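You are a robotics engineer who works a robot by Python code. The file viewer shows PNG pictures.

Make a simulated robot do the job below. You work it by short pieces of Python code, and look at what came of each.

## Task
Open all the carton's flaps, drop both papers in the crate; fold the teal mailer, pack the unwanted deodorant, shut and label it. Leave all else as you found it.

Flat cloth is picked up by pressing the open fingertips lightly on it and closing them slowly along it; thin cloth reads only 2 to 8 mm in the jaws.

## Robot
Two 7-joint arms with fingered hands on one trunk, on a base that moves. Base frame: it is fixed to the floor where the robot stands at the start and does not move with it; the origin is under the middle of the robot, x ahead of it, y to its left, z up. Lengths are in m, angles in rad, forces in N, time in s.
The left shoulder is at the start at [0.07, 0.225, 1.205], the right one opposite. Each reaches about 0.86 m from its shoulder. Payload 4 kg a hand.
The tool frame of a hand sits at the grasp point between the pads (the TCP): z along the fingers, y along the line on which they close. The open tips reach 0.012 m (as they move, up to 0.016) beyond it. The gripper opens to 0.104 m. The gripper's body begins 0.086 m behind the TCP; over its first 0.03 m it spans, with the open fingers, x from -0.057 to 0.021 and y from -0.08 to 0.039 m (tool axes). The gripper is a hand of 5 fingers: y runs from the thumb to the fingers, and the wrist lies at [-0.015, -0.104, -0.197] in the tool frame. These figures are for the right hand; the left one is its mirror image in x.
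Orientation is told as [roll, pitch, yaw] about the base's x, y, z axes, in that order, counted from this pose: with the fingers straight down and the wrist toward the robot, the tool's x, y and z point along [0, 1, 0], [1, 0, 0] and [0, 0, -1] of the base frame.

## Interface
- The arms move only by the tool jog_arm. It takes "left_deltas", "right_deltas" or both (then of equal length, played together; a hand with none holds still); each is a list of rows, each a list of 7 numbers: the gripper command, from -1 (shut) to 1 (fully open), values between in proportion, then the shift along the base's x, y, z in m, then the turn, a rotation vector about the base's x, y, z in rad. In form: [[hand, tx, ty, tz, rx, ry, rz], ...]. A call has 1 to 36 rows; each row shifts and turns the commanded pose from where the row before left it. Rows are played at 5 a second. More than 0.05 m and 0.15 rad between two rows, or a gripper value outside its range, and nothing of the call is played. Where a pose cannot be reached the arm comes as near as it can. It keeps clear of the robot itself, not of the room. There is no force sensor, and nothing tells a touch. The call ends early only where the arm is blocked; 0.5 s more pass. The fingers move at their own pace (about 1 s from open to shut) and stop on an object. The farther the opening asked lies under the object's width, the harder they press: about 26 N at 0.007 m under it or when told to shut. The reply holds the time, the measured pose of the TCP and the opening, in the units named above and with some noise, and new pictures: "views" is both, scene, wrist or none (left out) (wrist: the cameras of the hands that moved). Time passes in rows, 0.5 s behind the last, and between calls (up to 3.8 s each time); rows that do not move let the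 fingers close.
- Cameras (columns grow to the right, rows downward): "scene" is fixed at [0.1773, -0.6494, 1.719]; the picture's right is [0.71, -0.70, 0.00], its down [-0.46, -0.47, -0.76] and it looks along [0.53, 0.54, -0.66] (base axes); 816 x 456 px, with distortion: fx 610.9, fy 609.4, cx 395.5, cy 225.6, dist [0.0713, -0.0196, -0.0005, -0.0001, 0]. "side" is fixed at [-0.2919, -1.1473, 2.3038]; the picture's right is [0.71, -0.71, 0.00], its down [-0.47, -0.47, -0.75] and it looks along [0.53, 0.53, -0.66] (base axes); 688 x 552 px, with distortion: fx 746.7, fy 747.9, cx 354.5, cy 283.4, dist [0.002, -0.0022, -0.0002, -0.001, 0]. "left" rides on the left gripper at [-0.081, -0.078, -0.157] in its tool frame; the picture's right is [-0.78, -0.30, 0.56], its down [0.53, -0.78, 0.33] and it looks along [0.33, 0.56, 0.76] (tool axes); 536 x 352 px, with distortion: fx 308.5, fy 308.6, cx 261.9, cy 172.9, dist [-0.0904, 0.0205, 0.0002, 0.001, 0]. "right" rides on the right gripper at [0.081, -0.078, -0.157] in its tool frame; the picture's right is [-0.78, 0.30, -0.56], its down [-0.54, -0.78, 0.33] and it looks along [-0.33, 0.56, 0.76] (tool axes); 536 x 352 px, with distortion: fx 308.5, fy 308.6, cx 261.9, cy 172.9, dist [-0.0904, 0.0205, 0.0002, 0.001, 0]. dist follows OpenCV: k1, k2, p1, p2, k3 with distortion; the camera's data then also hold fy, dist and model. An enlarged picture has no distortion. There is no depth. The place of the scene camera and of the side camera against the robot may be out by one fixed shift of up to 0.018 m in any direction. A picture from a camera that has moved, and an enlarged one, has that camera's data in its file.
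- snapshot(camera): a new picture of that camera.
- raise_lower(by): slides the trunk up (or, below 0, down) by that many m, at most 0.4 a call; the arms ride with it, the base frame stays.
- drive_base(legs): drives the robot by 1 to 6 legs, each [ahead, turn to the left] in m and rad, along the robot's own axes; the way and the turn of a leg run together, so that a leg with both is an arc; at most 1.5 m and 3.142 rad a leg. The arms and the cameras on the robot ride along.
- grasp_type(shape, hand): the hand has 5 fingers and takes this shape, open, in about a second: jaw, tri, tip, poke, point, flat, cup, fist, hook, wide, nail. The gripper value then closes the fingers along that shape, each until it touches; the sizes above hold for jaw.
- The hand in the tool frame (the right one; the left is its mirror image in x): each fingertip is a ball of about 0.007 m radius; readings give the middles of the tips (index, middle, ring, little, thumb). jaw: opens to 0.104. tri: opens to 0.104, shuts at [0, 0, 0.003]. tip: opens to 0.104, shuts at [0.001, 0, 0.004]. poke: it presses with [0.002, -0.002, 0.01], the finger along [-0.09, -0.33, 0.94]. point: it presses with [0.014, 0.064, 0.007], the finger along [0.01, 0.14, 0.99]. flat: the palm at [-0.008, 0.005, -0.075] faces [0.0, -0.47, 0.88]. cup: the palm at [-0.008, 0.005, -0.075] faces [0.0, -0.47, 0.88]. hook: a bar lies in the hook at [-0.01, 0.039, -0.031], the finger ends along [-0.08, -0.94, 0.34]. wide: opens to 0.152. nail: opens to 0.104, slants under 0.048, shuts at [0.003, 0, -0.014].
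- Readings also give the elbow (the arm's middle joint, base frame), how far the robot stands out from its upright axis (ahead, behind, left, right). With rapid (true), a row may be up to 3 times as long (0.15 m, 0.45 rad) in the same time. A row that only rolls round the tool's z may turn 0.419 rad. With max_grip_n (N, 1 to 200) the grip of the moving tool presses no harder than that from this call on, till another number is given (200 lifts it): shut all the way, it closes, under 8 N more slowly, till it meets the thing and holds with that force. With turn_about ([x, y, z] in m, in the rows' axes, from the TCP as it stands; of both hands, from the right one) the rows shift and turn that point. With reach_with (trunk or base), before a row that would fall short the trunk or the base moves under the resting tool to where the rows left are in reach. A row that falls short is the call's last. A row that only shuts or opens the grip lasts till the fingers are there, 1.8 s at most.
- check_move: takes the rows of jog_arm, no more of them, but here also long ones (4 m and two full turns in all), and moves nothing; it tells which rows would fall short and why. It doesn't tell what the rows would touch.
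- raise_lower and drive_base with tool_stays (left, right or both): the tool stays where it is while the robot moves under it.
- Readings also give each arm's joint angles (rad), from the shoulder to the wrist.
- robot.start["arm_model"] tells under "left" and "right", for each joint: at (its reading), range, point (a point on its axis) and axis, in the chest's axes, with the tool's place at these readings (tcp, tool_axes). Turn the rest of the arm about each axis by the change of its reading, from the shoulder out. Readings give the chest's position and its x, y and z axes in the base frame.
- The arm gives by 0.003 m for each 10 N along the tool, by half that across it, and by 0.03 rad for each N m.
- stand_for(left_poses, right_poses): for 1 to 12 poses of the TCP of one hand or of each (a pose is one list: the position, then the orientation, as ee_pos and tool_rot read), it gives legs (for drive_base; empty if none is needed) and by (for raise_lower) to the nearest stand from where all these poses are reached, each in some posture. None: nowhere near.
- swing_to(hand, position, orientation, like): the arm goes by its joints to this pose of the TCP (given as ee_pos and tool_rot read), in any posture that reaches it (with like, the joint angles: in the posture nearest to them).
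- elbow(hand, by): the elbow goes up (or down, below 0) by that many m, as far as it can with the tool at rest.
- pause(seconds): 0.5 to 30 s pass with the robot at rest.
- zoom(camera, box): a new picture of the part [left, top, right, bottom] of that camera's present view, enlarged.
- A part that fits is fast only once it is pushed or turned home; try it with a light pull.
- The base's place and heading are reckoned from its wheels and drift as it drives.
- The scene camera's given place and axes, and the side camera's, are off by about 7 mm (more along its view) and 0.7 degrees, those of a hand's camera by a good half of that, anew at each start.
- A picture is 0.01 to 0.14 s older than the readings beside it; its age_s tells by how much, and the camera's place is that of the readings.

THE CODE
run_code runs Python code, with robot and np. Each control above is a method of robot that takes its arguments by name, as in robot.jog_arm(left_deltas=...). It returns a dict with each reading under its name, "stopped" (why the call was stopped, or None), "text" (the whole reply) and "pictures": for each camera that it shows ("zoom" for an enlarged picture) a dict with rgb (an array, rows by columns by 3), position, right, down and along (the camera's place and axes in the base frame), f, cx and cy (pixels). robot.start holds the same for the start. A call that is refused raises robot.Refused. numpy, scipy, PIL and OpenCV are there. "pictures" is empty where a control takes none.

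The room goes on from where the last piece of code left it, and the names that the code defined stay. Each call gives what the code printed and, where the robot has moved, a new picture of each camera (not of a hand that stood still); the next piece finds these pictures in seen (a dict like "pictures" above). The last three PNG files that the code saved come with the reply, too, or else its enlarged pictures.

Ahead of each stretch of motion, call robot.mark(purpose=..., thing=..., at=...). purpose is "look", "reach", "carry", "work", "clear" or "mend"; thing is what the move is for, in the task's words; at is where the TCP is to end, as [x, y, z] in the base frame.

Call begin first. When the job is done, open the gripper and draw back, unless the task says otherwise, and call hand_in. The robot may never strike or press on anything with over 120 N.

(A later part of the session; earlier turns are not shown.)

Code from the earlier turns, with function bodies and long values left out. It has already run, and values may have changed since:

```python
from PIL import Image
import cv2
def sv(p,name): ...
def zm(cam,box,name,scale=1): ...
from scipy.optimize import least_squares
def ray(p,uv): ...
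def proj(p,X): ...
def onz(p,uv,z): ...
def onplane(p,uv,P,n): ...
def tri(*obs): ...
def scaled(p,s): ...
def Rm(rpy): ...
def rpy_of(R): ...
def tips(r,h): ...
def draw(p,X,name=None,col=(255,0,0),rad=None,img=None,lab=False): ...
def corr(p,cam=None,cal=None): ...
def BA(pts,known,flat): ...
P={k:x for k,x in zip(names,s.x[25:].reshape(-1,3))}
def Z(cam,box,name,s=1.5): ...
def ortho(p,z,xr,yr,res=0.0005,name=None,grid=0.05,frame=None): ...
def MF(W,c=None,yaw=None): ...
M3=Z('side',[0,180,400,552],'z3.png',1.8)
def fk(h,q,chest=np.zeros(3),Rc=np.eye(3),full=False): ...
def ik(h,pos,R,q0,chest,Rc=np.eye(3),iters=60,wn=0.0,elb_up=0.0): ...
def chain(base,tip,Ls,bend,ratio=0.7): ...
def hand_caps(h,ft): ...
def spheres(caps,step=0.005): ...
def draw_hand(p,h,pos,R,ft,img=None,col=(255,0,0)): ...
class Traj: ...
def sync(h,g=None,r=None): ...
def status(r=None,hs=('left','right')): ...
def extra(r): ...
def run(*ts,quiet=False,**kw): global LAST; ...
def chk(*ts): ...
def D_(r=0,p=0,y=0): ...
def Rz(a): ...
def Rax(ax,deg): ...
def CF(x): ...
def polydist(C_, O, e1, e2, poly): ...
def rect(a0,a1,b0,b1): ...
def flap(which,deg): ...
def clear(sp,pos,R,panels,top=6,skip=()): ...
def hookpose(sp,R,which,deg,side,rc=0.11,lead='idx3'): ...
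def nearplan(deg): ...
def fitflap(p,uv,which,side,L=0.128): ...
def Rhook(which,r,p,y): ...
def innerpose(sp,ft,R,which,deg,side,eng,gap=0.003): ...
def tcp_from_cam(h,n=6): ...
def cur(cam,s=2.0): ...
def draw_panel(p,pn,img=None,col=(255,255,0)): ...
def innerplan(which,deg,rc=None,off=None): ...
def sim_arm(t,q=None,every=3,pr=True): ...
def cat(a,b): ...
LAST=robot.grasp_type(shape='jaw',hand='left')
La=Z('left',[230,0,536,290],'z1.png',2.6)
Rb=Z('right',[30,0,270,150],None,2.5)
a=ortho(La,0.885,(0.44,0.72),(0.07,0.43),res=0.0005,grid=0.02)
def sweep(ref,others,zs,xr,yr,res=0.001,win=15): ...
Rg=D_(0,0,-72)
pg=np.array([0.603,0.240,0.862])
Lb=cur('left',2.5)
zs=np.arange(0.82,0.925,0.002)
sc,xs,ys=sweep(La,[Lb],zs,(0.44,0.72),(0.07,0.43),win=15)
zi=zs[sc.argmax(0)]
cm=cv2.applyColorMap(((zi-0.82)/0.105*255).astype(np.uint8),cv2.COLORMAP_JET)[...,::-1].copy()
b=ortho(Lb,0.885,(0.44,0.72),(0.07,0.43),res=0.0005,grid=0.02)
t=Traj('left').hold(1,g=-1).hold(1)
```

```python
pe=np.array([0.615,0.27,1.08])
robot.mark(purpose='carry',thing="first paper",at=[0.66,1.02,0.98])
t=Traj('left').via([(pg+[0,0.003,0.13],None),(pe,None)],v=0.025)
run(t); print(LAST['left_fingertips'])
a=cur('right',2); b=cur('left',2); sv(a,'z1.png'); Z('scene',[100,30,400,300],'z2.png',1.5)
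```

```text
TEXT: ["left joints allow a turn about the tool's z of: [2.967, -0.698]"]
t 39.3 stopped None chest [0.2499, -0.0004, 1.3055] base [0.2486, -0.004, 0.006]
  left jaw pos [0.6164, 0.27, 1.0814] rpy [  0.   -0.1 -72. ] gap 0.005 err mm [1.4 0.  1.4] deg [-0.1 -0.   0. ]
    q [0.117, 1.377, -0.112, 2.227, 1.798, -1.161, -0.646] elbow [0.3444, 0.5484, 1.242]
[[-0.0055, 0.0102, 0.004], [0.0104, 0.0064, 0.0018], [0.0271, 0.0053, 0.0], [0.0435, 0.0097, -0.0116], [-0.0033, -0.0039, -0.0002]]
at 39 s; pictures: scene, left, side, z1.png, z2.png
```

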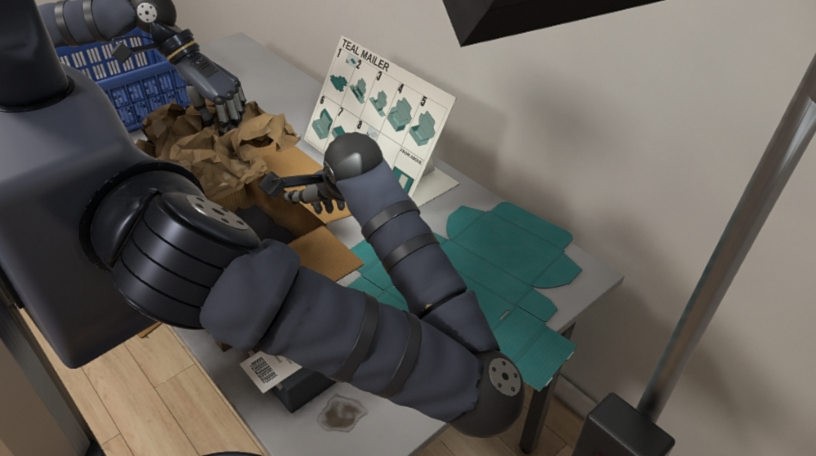

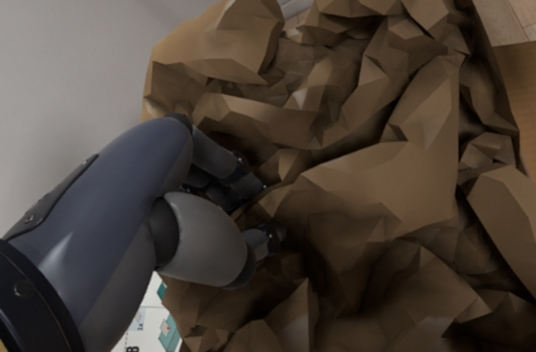

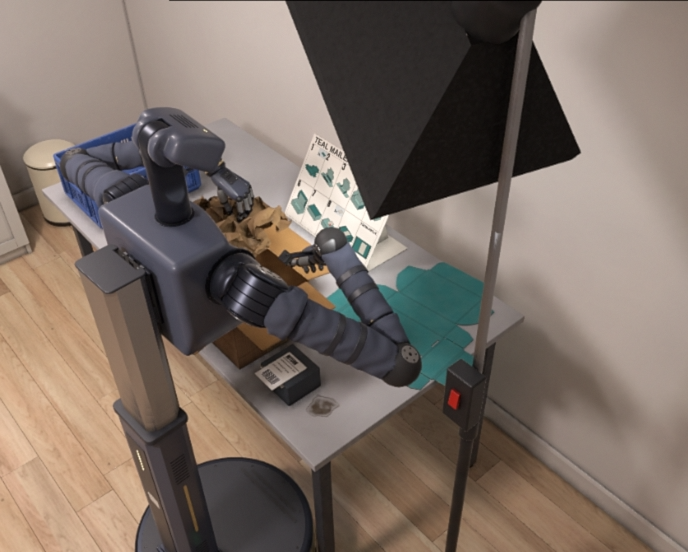

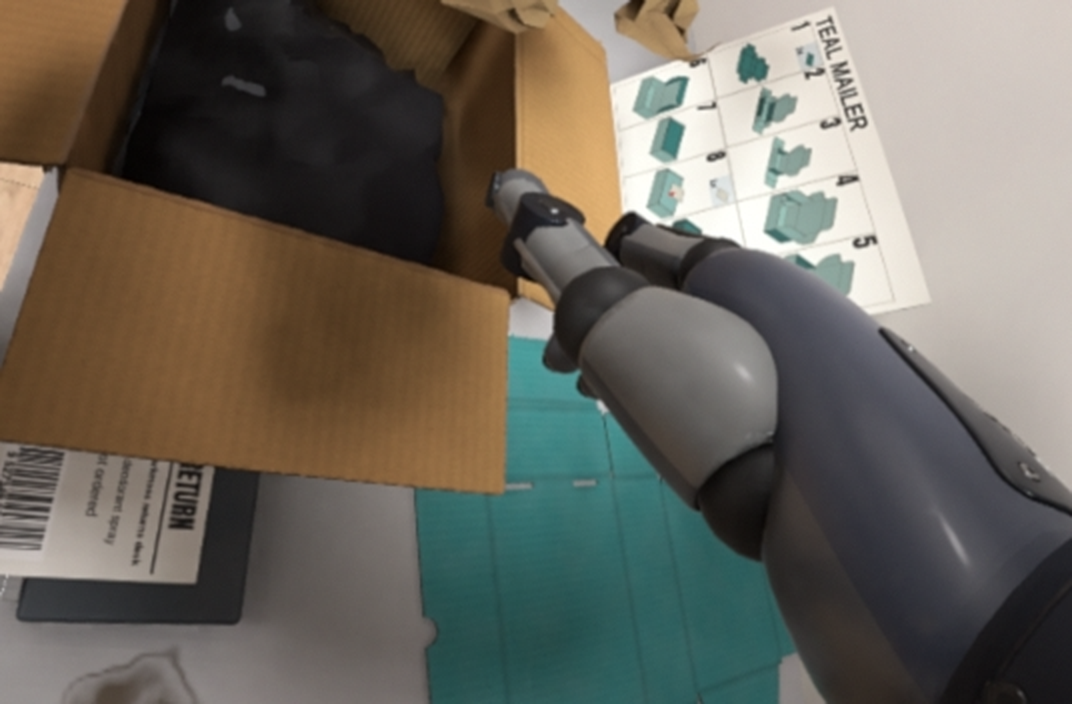

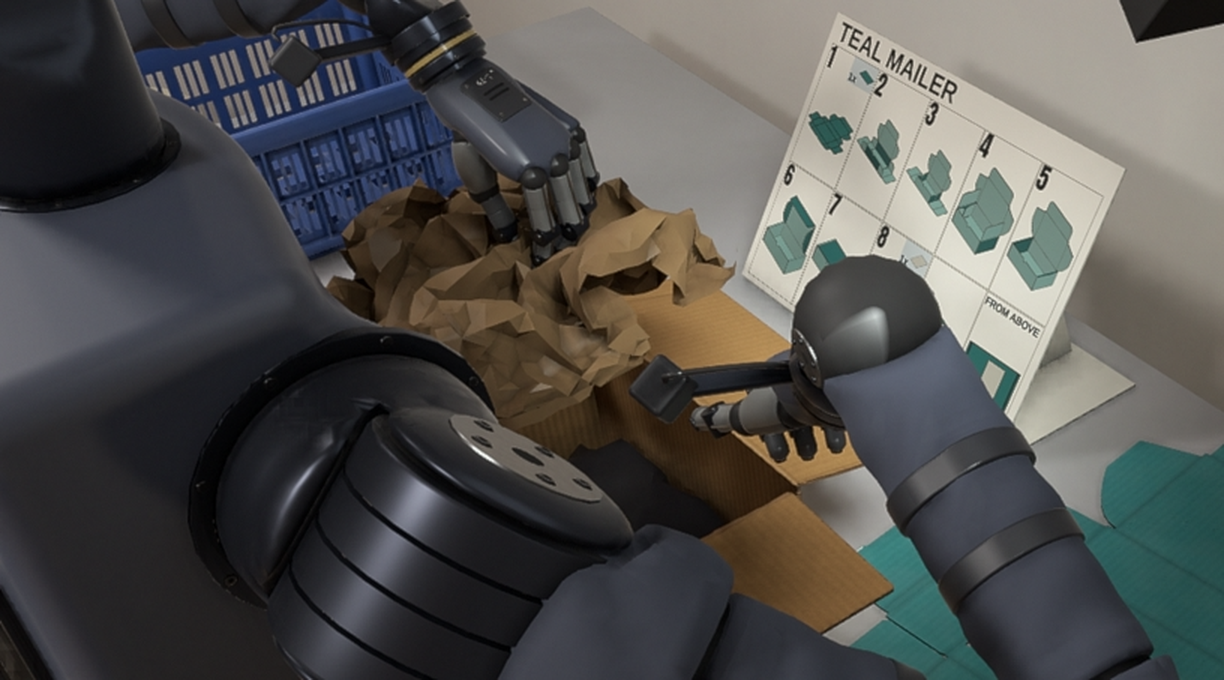

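```python
for z in (0.7,0.8,0.85,0.9,0.95): print(z,[onz(M3,uv,z)[:2] for uv in [(38,765),(150,875),(243,795)]])
print(LAST['stands out'])
poses=[[0.69,1.05,0.99]+list(np.radians([10,0,20])),[0.60,0.24,0.83]+list(np.radians([0,0,-60]))]
print(robot.stand_for(left_poses=[[float(x) for x in p] for p in poses])['text'])
q=np.array(LAST['left_joint angles'])
for by,hd in ((0.22,0),(0.26,0),(0.30,0),(0.30,15)):
    ch=np.array([0.235,by,1.305]); Rc=Rz(np.radians(hd))
    for pos,R in (([0.69,1.05,0.99],D_(10,0,20)),([0.69,1.03,0.97],D_(15,0,25)),([0.60,0.24,0.83],D_(0,0,-60))):
        qq,e1,e2,el=ik('left',np.array(pos),R,[0.3,1.0,0,1.2,1,-1,0],ch,Rc,iters=200); print(by,hd,pos,qq.round(2),round(e1,4),el)
```

```text
0.7 [array([-0.1472,  0.265 ]), array([-0.128 ,  0.0805]), array([-0.0246,  0.0967])]
0.8 [array([-0.1557,  0.1772]), array([-0.1377,  0.0042]), array([-0.0409,  0.0195])]
0.85 [array([-0.16  ,  0.1333]), array([-0.1426, -0.0339]), array([-0.049 , -0.0192])]
0.9 [array([-0.1643,  0.0894]), array([-0.1475, -0.0721]), array([-0.0571, -0.0578])]
0.95 [array([-0.1686,  0.0455]), array([-0.1524, -0.1102]), array([-0.0652, -0.0965])]
[0.435, 0.27, 0.623, 0.523]
legs: [[0.0, 1.326], [0.3092, 0.0], [0.0, -1.326]]
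by: -0.1
0.22 0 [0.69, 1.05, 0.99] [ 0.79  1.1  -0.11  0.4   1.05 -0.92 -0.74] 0.0 [0.4262 0.7388 1.2138]
0.22 0 [0.69, 1.03, 0.97] [ 0.43  1.12 -0.05  0.76  0.93 -0.86 -0.32] 0.0 [0.3829 0.7423 1.183 ]
0.22 0 [0.6, 0.24, 0.83] [-0.02  0.27 -0.59  1.95  0.47 -1.18 -0.41] 0.0 [0.3149 0.5229 0.9839]
0.26 0 [0.69, 1.05, 0.99] [ 0.34  1.17  0.03  0.84  1.1  -0.93 -0.41] 0.0 [0.367  0.7888 1.1901]
0.26 0 [0.69, 1.03, 0.97] [ 0.18  1.16  0.04  1.03  0.89 -0.89 -0.08] 0.0 [0.3479 0.7878 1.1792]
0.26 0 [0.6, 0.24, 0.83] [ 0.13  0.31 -0.82  1.9   0.42 -1.12 -0.19] 0.0 [0.3585 0.5709 0.9903]
0.3 0 [0.69, 1.05, 0.99] [ 0.08  1.19  0.15  1.1   1.07 -0.93 -0.18] 0.0 [0.3339 0.8331 1.1885]
0.3 0 [0.69, 1.03, 0.97] [ 0.01  1.18  0.1   1.24  0.83 -0.93  0.12] 0.0 [0.3254 0.8309 1.181 ]
0.3 0 [0.6, 0.24, 0.83] [ 0.19  0.23 -0.91  1.83  0.36 -1.12 -0.1 ] 0.0 [0.3771 0.5855 0.9881]
0.3 15 [0.69, 1.05, 0.99] [ 0.79  0.85 -0.31  0.91  0.81 -1.03 -0.28] 0.0 [0.3465 0.8159 1.1628]
0.3 15 [0.69, 1.03, 0.97] [ 0.7   0.84 -0.35  1.06  0.62 -1.03 -0.02] 0.0 [0.3356 0.8098 1.1447]
0.3 15 [0.6, 0.24, 0.83] [ 0.35  0.07 -1.12  1.64  0.46 -1.09 -0.18] 0.0 [0.359  0.5723 0.9972]
at 39 s; pictures: scene, side
```

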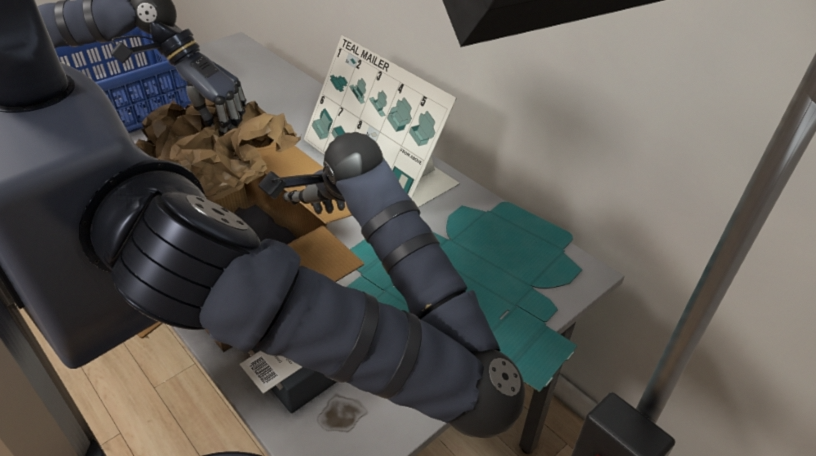

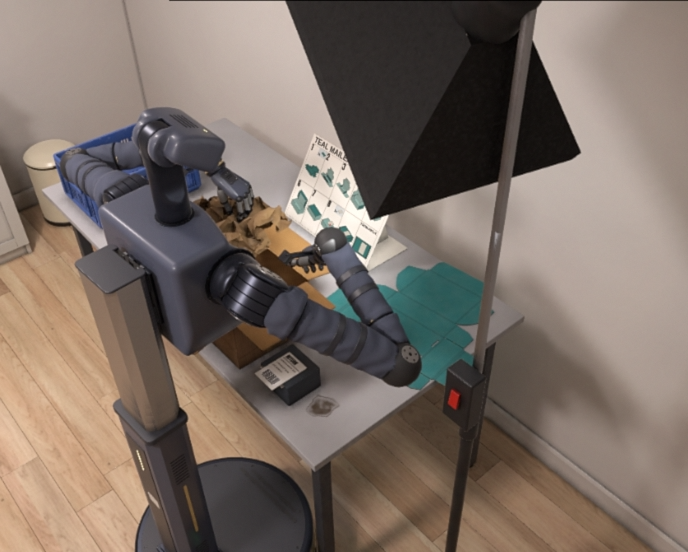

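```python
robot.mark(purpose='carry',thing="first paper",at=[0.69,1.05,0.99])
LAST=robot.drive_base(legs=[[-0.08,1.571],[0.28,0.0],[0.08,-1.571]]); extra(LAST); sync('left');sync('right'); status()
```

```text
TEXT: ["stopped in leg 1: the robot was blocked (the scanner: something stands in the base's way); the commanded pose is now the measured one"]
t 45.8 stopped stopped in leg 1: the robot was blocked (the scanner: something stands in the base's way); the commanded pose is now the measured one chest [0.2215, -0.0099, 1.305] base [0.2188, -0.0077, 0.614]
  left jaw pos [0.3679, 0.4219, 1.0806] rpy [ -0.2  -0.1 -36.9] gap 0.0006 err mm [0. 0. 0.] deg [0. 0. 0.]
    q [0.115, 1.377, -0.112, 2.229, 1.796, -1.159, -0.646] elbow [-0.0173, 0.4931, 1.2423]
  right hook pos [0.546, 0.1344, 1.0705] rpy [  0.2   0.1 100.1] gap 0.04 err mm [0. 0. 0.] deg [0. 0. 0.]
    q [0.773, 0.78, -0.873, 2.442, 1.1, -1.389, 0.243] elbow [0.6856, -0.2301, 1.1381]
at 46 s; pictures: scene, right, left, side
```

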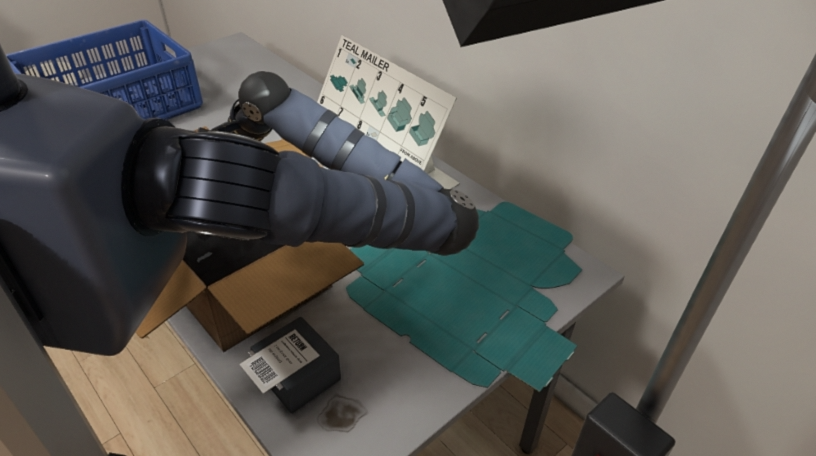

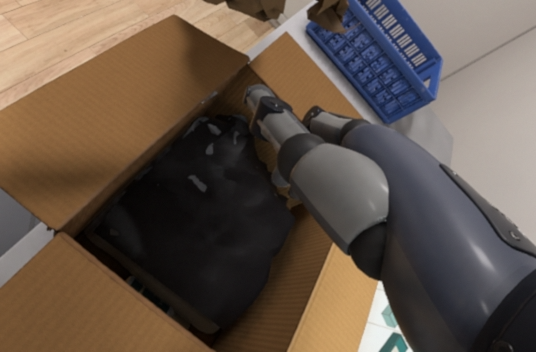

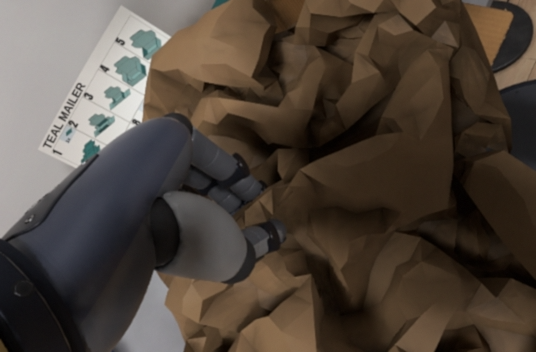

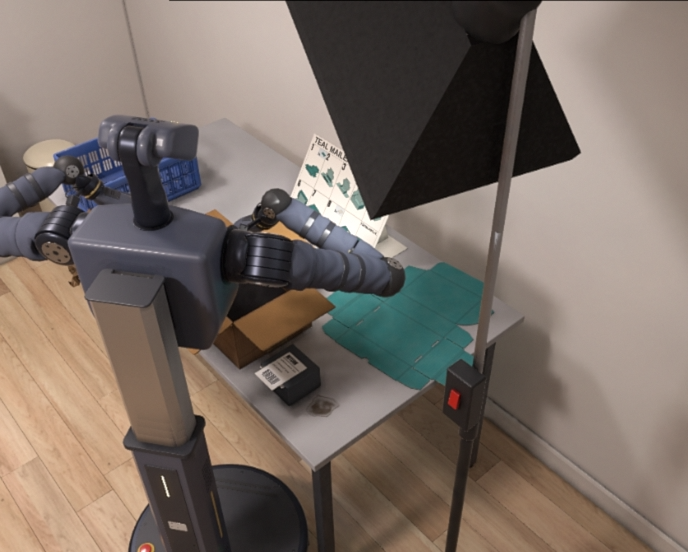

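```python
robot.mark(purpose='carry',thing="first paper",at=[0.69,1.05,0.99])
LAST=robot.drive_base(legs=[[0.0,1.02],[0.235,0.0],[0.08,-1.634]]); extra(LAST); sync('left');sync('right'); status()
```

```text
TEXT: ["stopped in leg 1: the robot was blocked (the scanner: something stands in the base's way); the commanded pose is now the measured one"]
t 47.5 stopped stopped in leg 1: the robot was blocked (the scanner: something stands in the base's way); the commanded pose is now the measured one chest [0.2215, -0.0099, 1.305] base [0.2188, -0.0077, 0.614]
  left jaw pos [0.3679, 0.4219, 1.0806] rpy [ -0.2  -0.1 -36.9] gap 0.0006 err mm [0. 0. 0.] deg [0. 0. 0.]
    q [0.115, 1.377, -0.112, 2.229, 1.796, -1.159, -0.646] elbow [-0.0173, 0.4931, 1.2423]
  right hook pos [0.546, 0.1344, 1.0705] rpy [  0.2   0.1 100.1] gap 0.04 err mm [0. 0. 0.] deg [0. 0. 0.]
    q [0.773, 0.78, -0.873, 2.442, 1.1, -1.389, 0.243] elbow [0.6856, -0.2301, 1.1381]
at 48 s; pictures: scene, side
```

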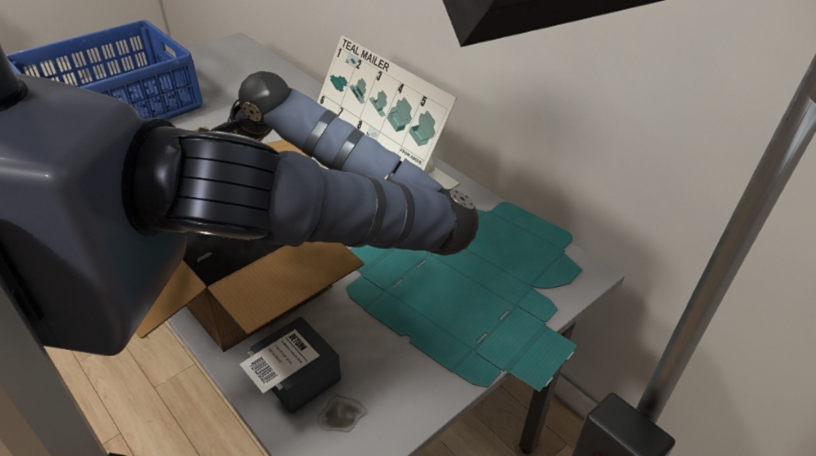

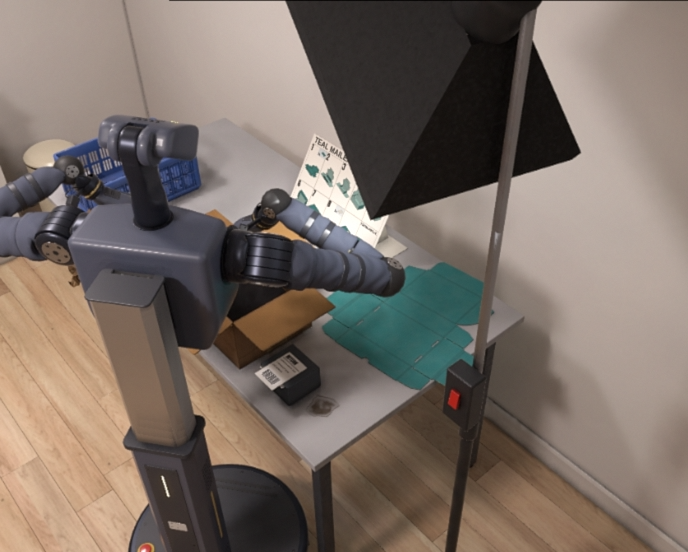

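```python
Q=Z('side',[60,330,400,552],None,2.0)
b=np.array(LAST['robot x, y, heading']); th=np.linspace(0,2*np.pi,48)
im=Q['rgb'].copy()
for z,col in ((0.25,(255,0,0)),(0.30,(0,255,0))):
    im=draw(Q,np.stack([b[0]+0.26*np.cos(th),b[1]+0.26*np.sin(th),0*th+z],1),img=im,col=col)
im=draw(Q,[[0.41,-0.27,z] for z in np.arange(0.2,0.75,0.05)],img=im,col=(0,0,255))
Image.fromarray(im).save('z1.png')
Z('left',[400,0,536,200],'z2.png',2)
print(LAST['text'])
```

```text
time_s: 47.5
left_ee_pos: [0.3679, 0.4219, 1.0806]
left_tool_rot: [-0.003, -0.001, -0.644]
left_finger_gap: 0.0006
left_shape: jaw
left_fingertips: [[-0.005, 0.0109, 0.0051], [0.0098, 0.0038, 0.0028], [0.0279, 0.0046, 0.0009], [0.0431, 0.0082, -0.0128], [-0.0032, -0.0038, 0.0013]]
left_joint angles: [0.115, 1.377, -0.112, 2.229, 1.796, -1.159, -0.646]
left_elbow: [-0.0173, 0.4931, 1.2423]
right_ee_pos: [0.546, 0.1344, 1.0705]
right_tool_rot: [0.003, 0.001, 1.747]
right_finger_gap: 0.04
right_shape: hook
right_fingertips: [[0.0068, 0.0333, -0.0166], [-0.0098, 0.0366, -0.0112], [-0.0277, 0.0313, -0.0158], [-0.0466, 0.0215, -0.03], [0.0492, 0.0478, -0.0403]]
right_joint angles: [0.773, 0.78, -0.873, 2.442, 1.1, -1.389, 0.243]
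right_elbow: [0.6856, -0.2301, 1.1381]
trunk travel left (down, up): [-0.8, 0.14]
robot x, y, heading: [0.2188, -0.0077, 0.614]
stands out: [0.435, 0.27, 0.623, 0.523]
chest position: [0.2215, -0.0099, 1.305]
chest axes: [[0.8164, 0.5774, -0.0001], [-0.5774, 0.8164, -0.0001], [0.0001, 0.0001, 1.0]]
stopped in leg 1: the robot was blocked (the scanner: something stands in the base's way); the commanded pose is now the measured one
at 48 s; pictures: z1.png, z2.png
```

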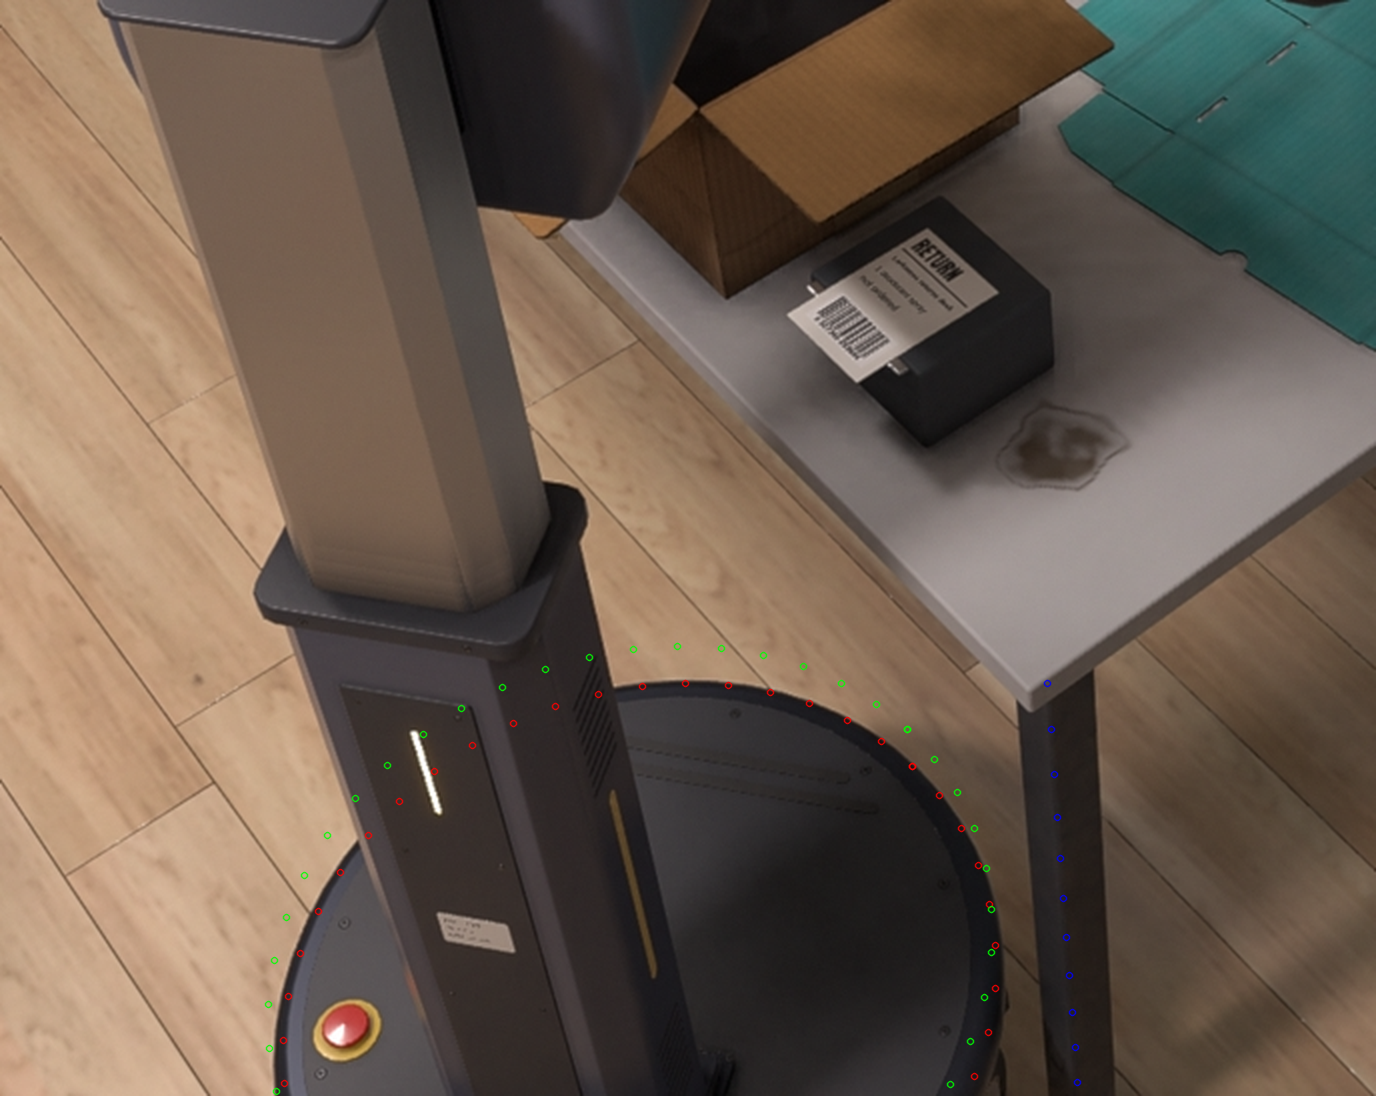

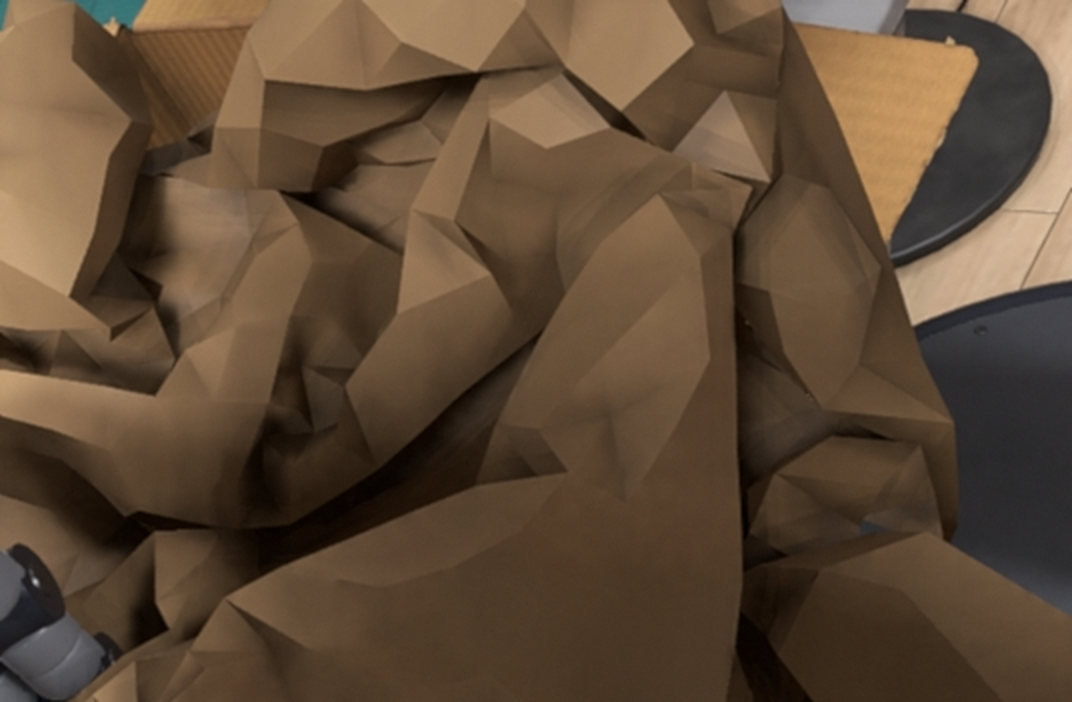

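```python
def simlegs(b,legs):
    x,y,t=b
    for d,a in legs:
        for i in range(50): t+=a/100; x+=d/50*np.cos(t); y+=d/50*np.sin(t); t+=a/100
        print(round(x,3),round(y,3),round(np.degrees(t),1))
legs=[[-0.12,-0.25],[0.09,1.27],[0.185,0.0],[0.15,-1.634]]
simlegs(LAST['robot x, y, heading'],legs)
robot.mark(purpose='mend',thing="first paper: way round the table leg to the crate",at=[0.62,0.55,1.08])
LAST=robot.drive_base(legs=legs); extra(LAST); sync('left');sync('right'); status()
```

```text
0.113 -0.064 20.9
0.159 0.007 93.6
0.147 0.191 93.6
0.239 0.289 -0.0
t 57.2 stopped None chest [0.2411, 0.2869, 1.3051] base [0.2401, 0.2859, -0.02]
  left jaw pos [0.615, 0.5476, 1.0799] rpy [ -0.1   0.  -73.3] gap 0.0007 err mm [0. 0. 0.] deg [0. 0. 0.]
    q [0.12, 1.375, -0.115, 2.229, 1.794, -1.161, -0.642] elbow [0.3457, 0.8318, 1.2411]
  right hook pos [0.5891, 0.2082, 1.07] rpy [ 0.2  0.1 63.5] gap 0.04 err mm [0. 0. 0.] deg [0. 0. 0.]
    q [0.773, 0.78, -0.873, 2.442, 1.101, -1.389, 0.243] elbow [0.4815, -0.1674, 1.1382]
at 57 s; pictures: scene, right, left, side
```

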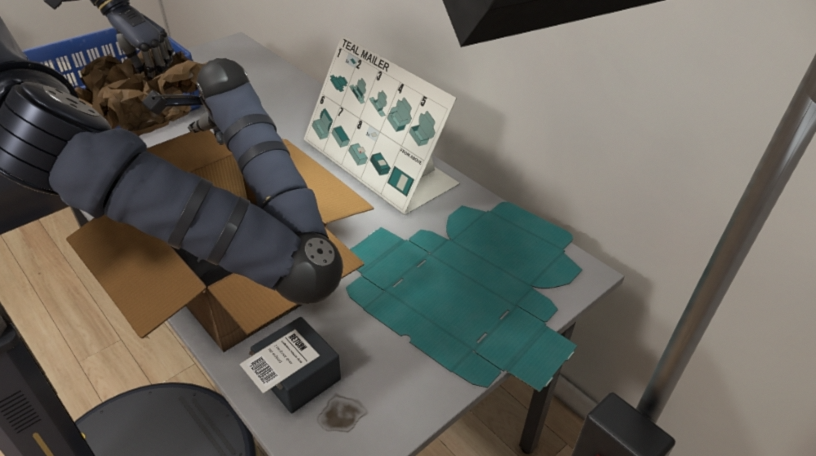

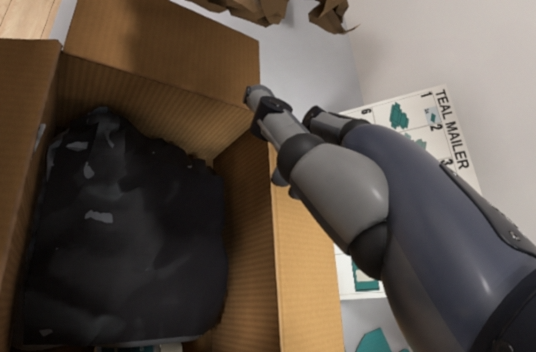

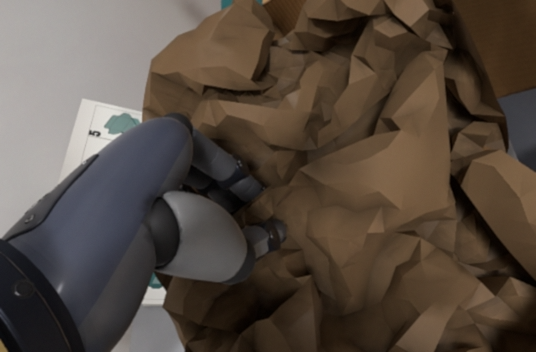

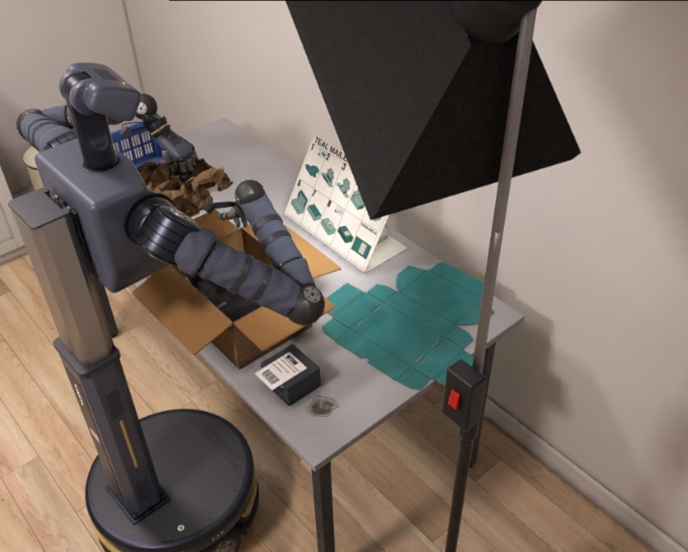

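```python
Rp=cur('right',2.5); im=None
for w,d in [('left',196),('far',191),('near',198)]: im=draw_panel(Rp,flap(w,d),im)
Image.fromarray(im).save('z1.png')
Bk1=Z('right',[0,80,260,352],None,2.5)
g=(np.clip((Bk1['rgb']/255.)**0.55*1.25,0,1)*255).astype(np.uint8); Image.fromarray(g).save('z2.png')
pd=np.array([0.705,1.06,0.94]); Rd=D_(10,0,14)
tL=Traj('left').via([([0.66,0.80,1.09],D_(0,0,-25)),([0.705,1.06,1.06],Rd),(pd,Rd)],v=0.035,w=0.10,smooth=0.04)
tR=Traj('right').via([([0.66,-0.01,1.06],D_(0,0,60))],v=0.03)
chk(tL,tR); o=sim_arm(tL)
```

```text
check(21 rows, step 1): every row is in reach
left fingertips at the last pose, as now bent (base frame): [[0.716, 1.059, 0.935], [0.706, 1.071, 0.939], [0.701, 1.086, 0.945], [0.703, 1.1, 0.961], [0.703, 1.055, 0.939]]
right fingertips at the last pose, as now bent (base frame): [[0.669, 0.023, 1.076], [0.687, 0.017, 1.07], [0.699, 0.003, 1.075], [0.711, -0.015, 1.089], [0.64, 0.057, 1.1]]
left 0 [0.615 0.548 1.08 ] [ 0.13  1.37 -0.12  2.23  1.79 -1.17 -0.64] 0.0 [0.35  0.833 1.241]
left 3 [0.628 0.622 1.083] [-0.38  1.26  0.49  2.14  1.74 -1.26 -0.61] 0.0 [0.304 0.828 1.214]
left 6 [0.644 0.709 1.086] [-0.44  1.15  0.69  1.98  1.64 -1.36 -0.56] 0.0 [0.283 0.818 1.187]
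left 9 [0.66  0.798 1.088] [-0.45  1.14  0.77  1.79  1.55 -1.35 -0.5 ] 0.0 [0.28  0.817 1.186]
left 12 [0.677 0.896 1.079] [-0.42  1.2   0.75  1.56  1.43 -1.25 -0.47] 0.0 [0.291 0.824 1.202]
left 15 [0.694 0.996 1.067] [-0.33  1.35  0.52  1.24  1.43 -1.03 -0.41] 0.0 [0.318 0.835 1.24 ]
left 18 [0.705 1.06  1.023] [ 0.25  1.36 -0.18  0.93  1.44 -0.85 -0.42] 0.0001 [0.358 0.832 1.241]
left 21 [0.705 1.06  0.94 ] [ 0.31  1.2  -0.21  0.78  1.4  -0.75 -0.55] 0.0 [0.378 0.816 1.195]
at 57 s; pictures: scene, side, z1.png, z2.png
```

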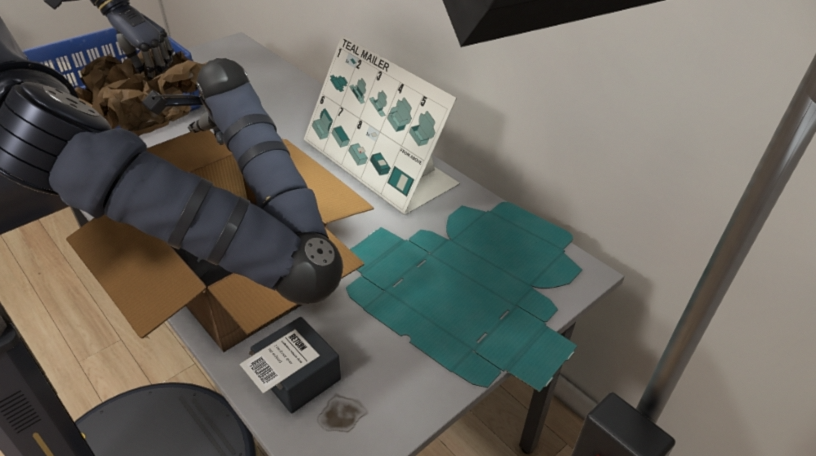

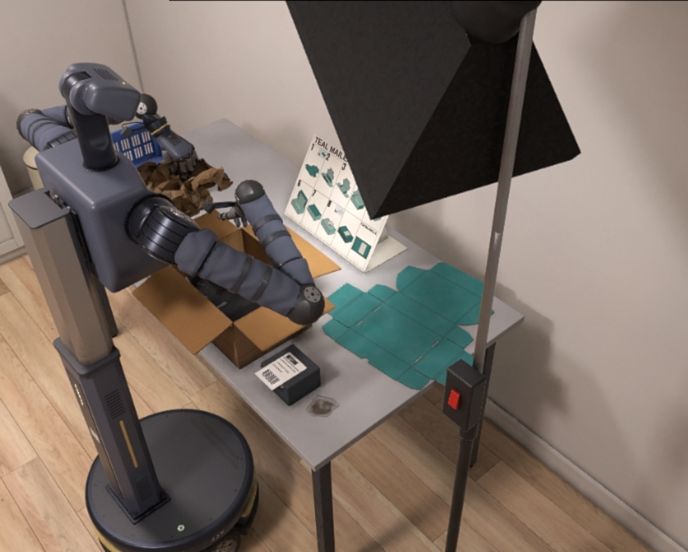

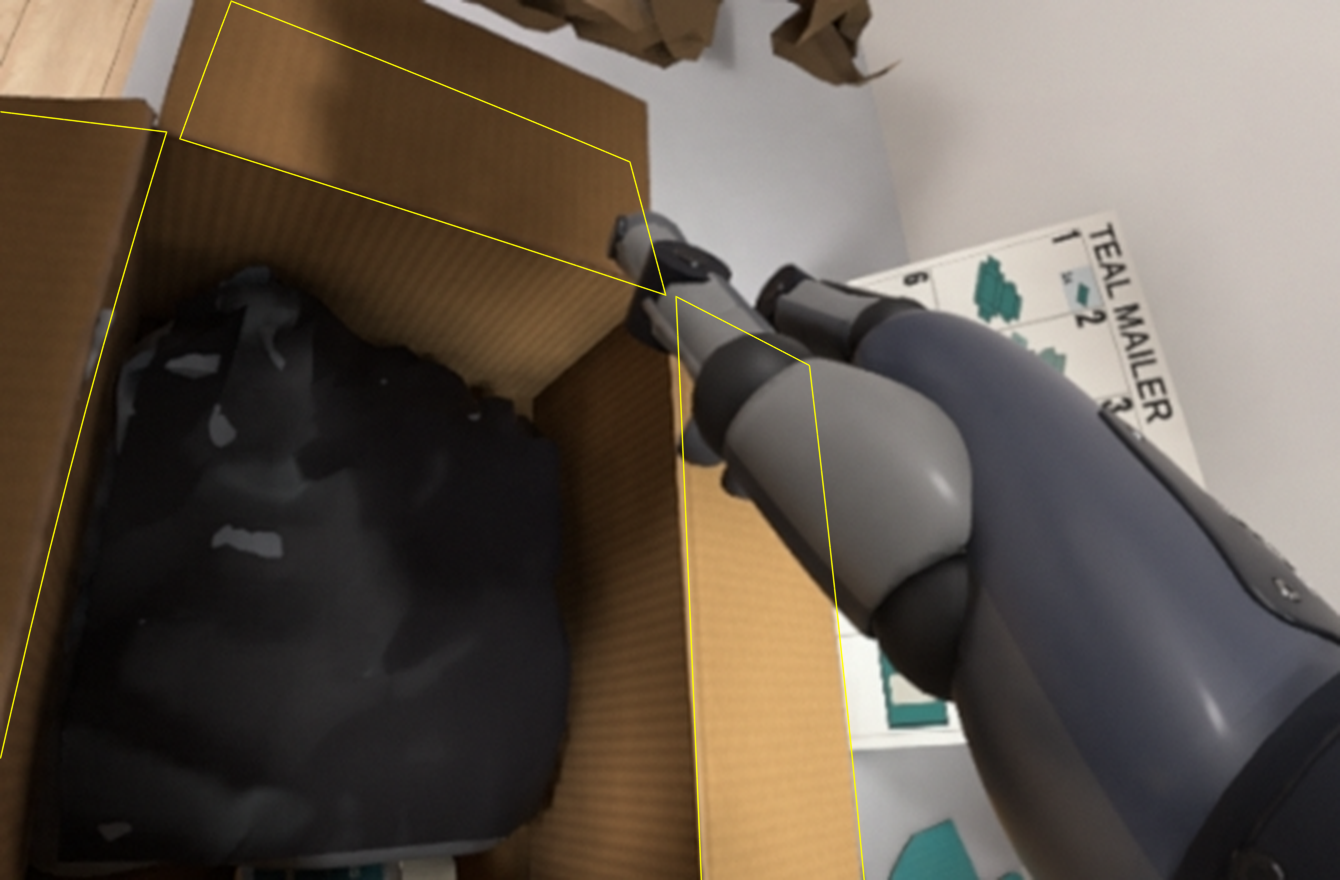

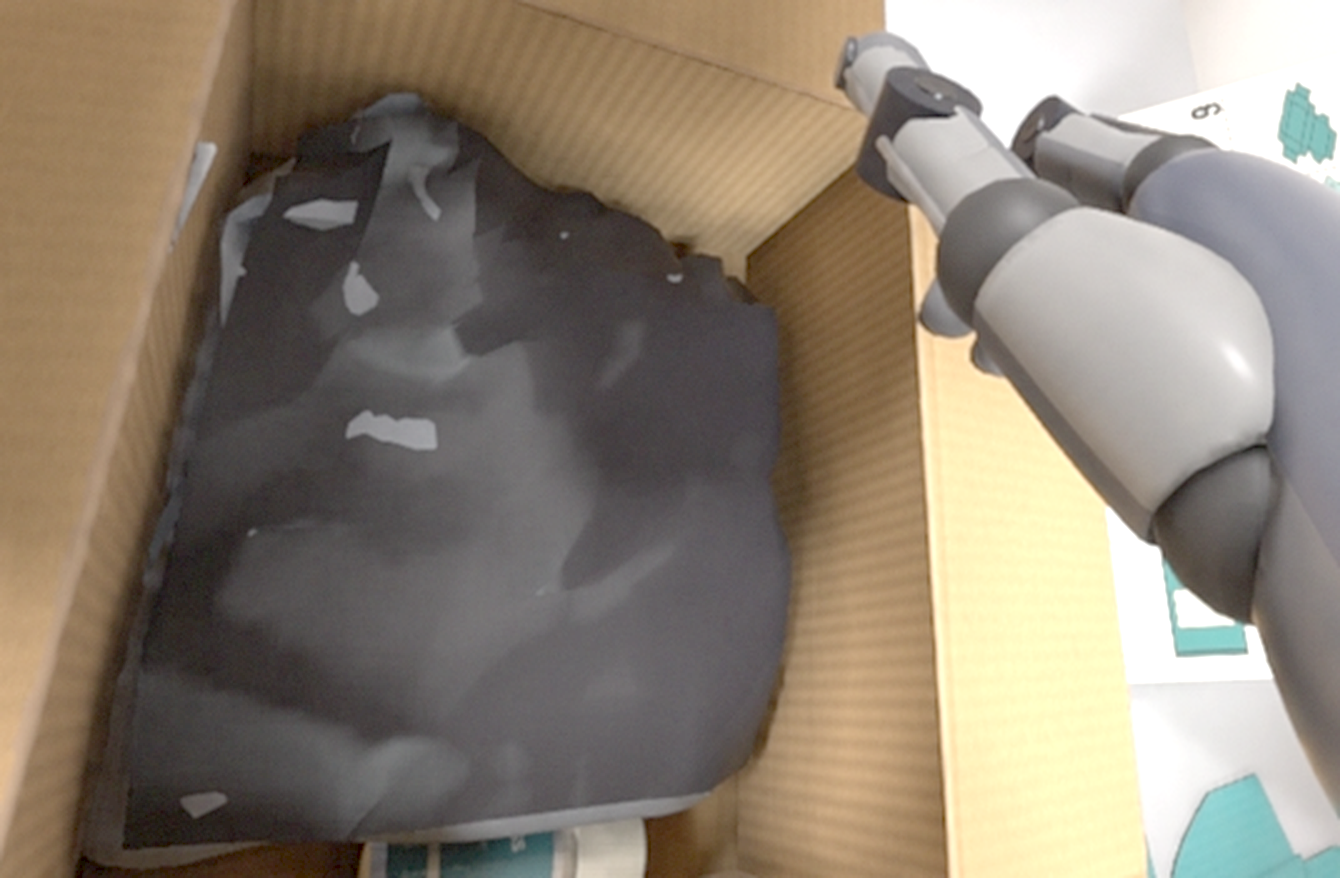

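```python
DR=np.zeros(3)   # world->odom: x,y,yaw about the origin
def W2O(X,d=None):
    d=DR if d is None else d; return np.asarray(X,float)@Rz(d[2]).T+np.array([d[0],d[1],0])
def fitdrift(hand_obs,fixed_obs=(),prior=None):
    # hand_obs: (pic in odom frame, uv, world point); fixed_obs: (pic in world frame, uv, odom point)
    def res(d):
        out=[]
        for p,uv,X in hand_obs:
            x=W2O(X,d); out+=list((proj(p,x)[0]-uv)/p['f']*np.linalg.norm(x-p['position'])/0.0015)
        for p,uv,X in fixed_obs:
            x=(np.asarray(X)-[d[0],d[1],0])@Rz(d[2]); out+=list((proj(p,x)[0]-uv)/p['f']*np.linalg.norm(x-p['position'])/0.0015)
        return np.array(out+[d[2]/0.03])
    s=least_squares(res,np.zeros(3),x_scale=0.01); print('drift',s.x,'res',s.fun.round(1)); return s.x
Sq=Z('scene',[80,0,280,150],None,1.7)
im=draw(Sq,tips(LAST,'right'),rad=0.007); im=draw(Sq,tips(LAST,'left'),rad=0.007,img=im); Image.fromarray(im).save('z1.png')
d=fitdrift([(Rp,(1114,211),P['card_TL']),(Rp,(949,821),P['Lwing']),(Rp,(157,120),CF([-0.125,0.164,0]))])
print(W2O([0.705,1.06,0.94],d),W2O([0.58,0.24,0.85],d))
```

```text
drift [ 0.0005 -0.0044  0.0163] res [-0.9  2.  -0.5 -1.3 -0.1  0.2  0.5]
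[0.6881 1.067  0.94  ] [0.5765 0.2451 0.85  ]
at 57 s; pictures: z1.png
```

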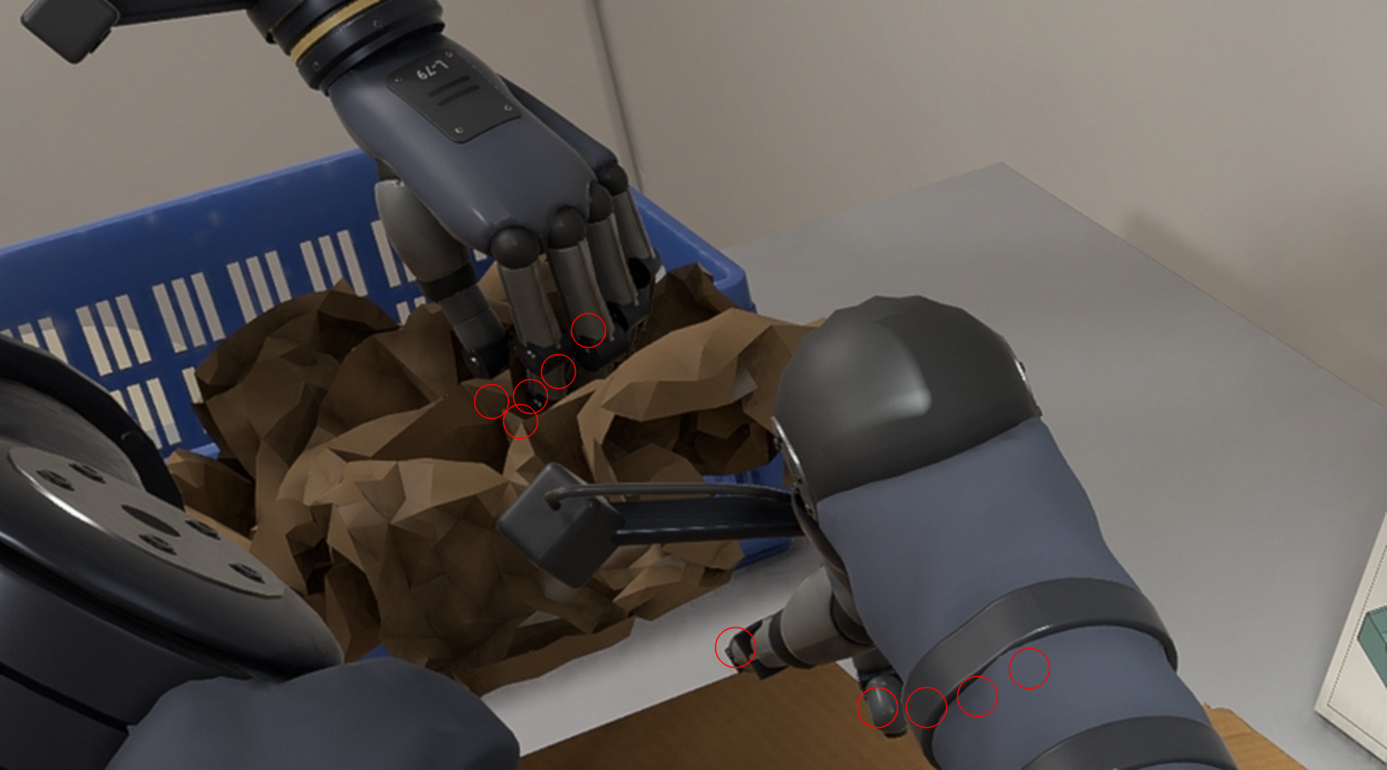

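```python
DR=d.copy()
pd=np.array([0.69,1.065,0.95]); Rd=D_(8,0,14)
tL=Traj('left').via([([0.655,0.80,1.09],D_(0,0,-25)),([0.69,1.065,1.07],Rd),(pd,Rd)],v=0.033,w=0.10,smooth=0.04)
tR=Traj('right').via([([0.66,-0.01,1.06],D_(0,0,60))],v=0.03)
robot.mark(purpose='carry',thing="first paper",at=list(map(float,pd)))
run(tL,tR)
Z('scene',[0,0,230,170],'z1.png',1.5)
Bk2=Z('right',[0,0,260,200],None,2.5)
Image.fromarray((np.clip((Bk2['rgb']/255.)**0.55*1.25,0,1)*255).astype(np.uint8)).save('z2.png')
```

```text
TEXT: ["left joints allow a turn about the tool's z of: [0.349, -1.92]", "right joints allow a turn about the tool's z of: [2.793, -2.967]"]
t 62.0 stopped None chest [0.241, 0.2866, 1.3056] base [0.2401, 0.2859, -0.02]
  left jaw pos [0.6896, 1.0627, 0.9499] rpy [ 8.  -0.2 13.7] gap 0.0007 err mm [-0.4 -2.3 -0.1] deg [ 0.1 -0.2 -0.3]
    q [0.206, 1.201, -0.03, 0.792, 1.405, -0.817, -0.597] elbow [0.3643, 0.8181, 1.1896]
  right hook pos [0.6599, -0.0084, 1.0581] rpy [ 0.1  0.1 60.2] gap 0.04 err mm [-0.1  1.6 -1.9] deg [0.  0.1 0.2]
    q [0.529, 1.377, -0.593, 2.077, 1.716, -1.033, -0.546] elbow [0.353, -0.262, 1.2495]
at 62 s; pictures: scene, right, left, side, z1.png, z2.png
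```

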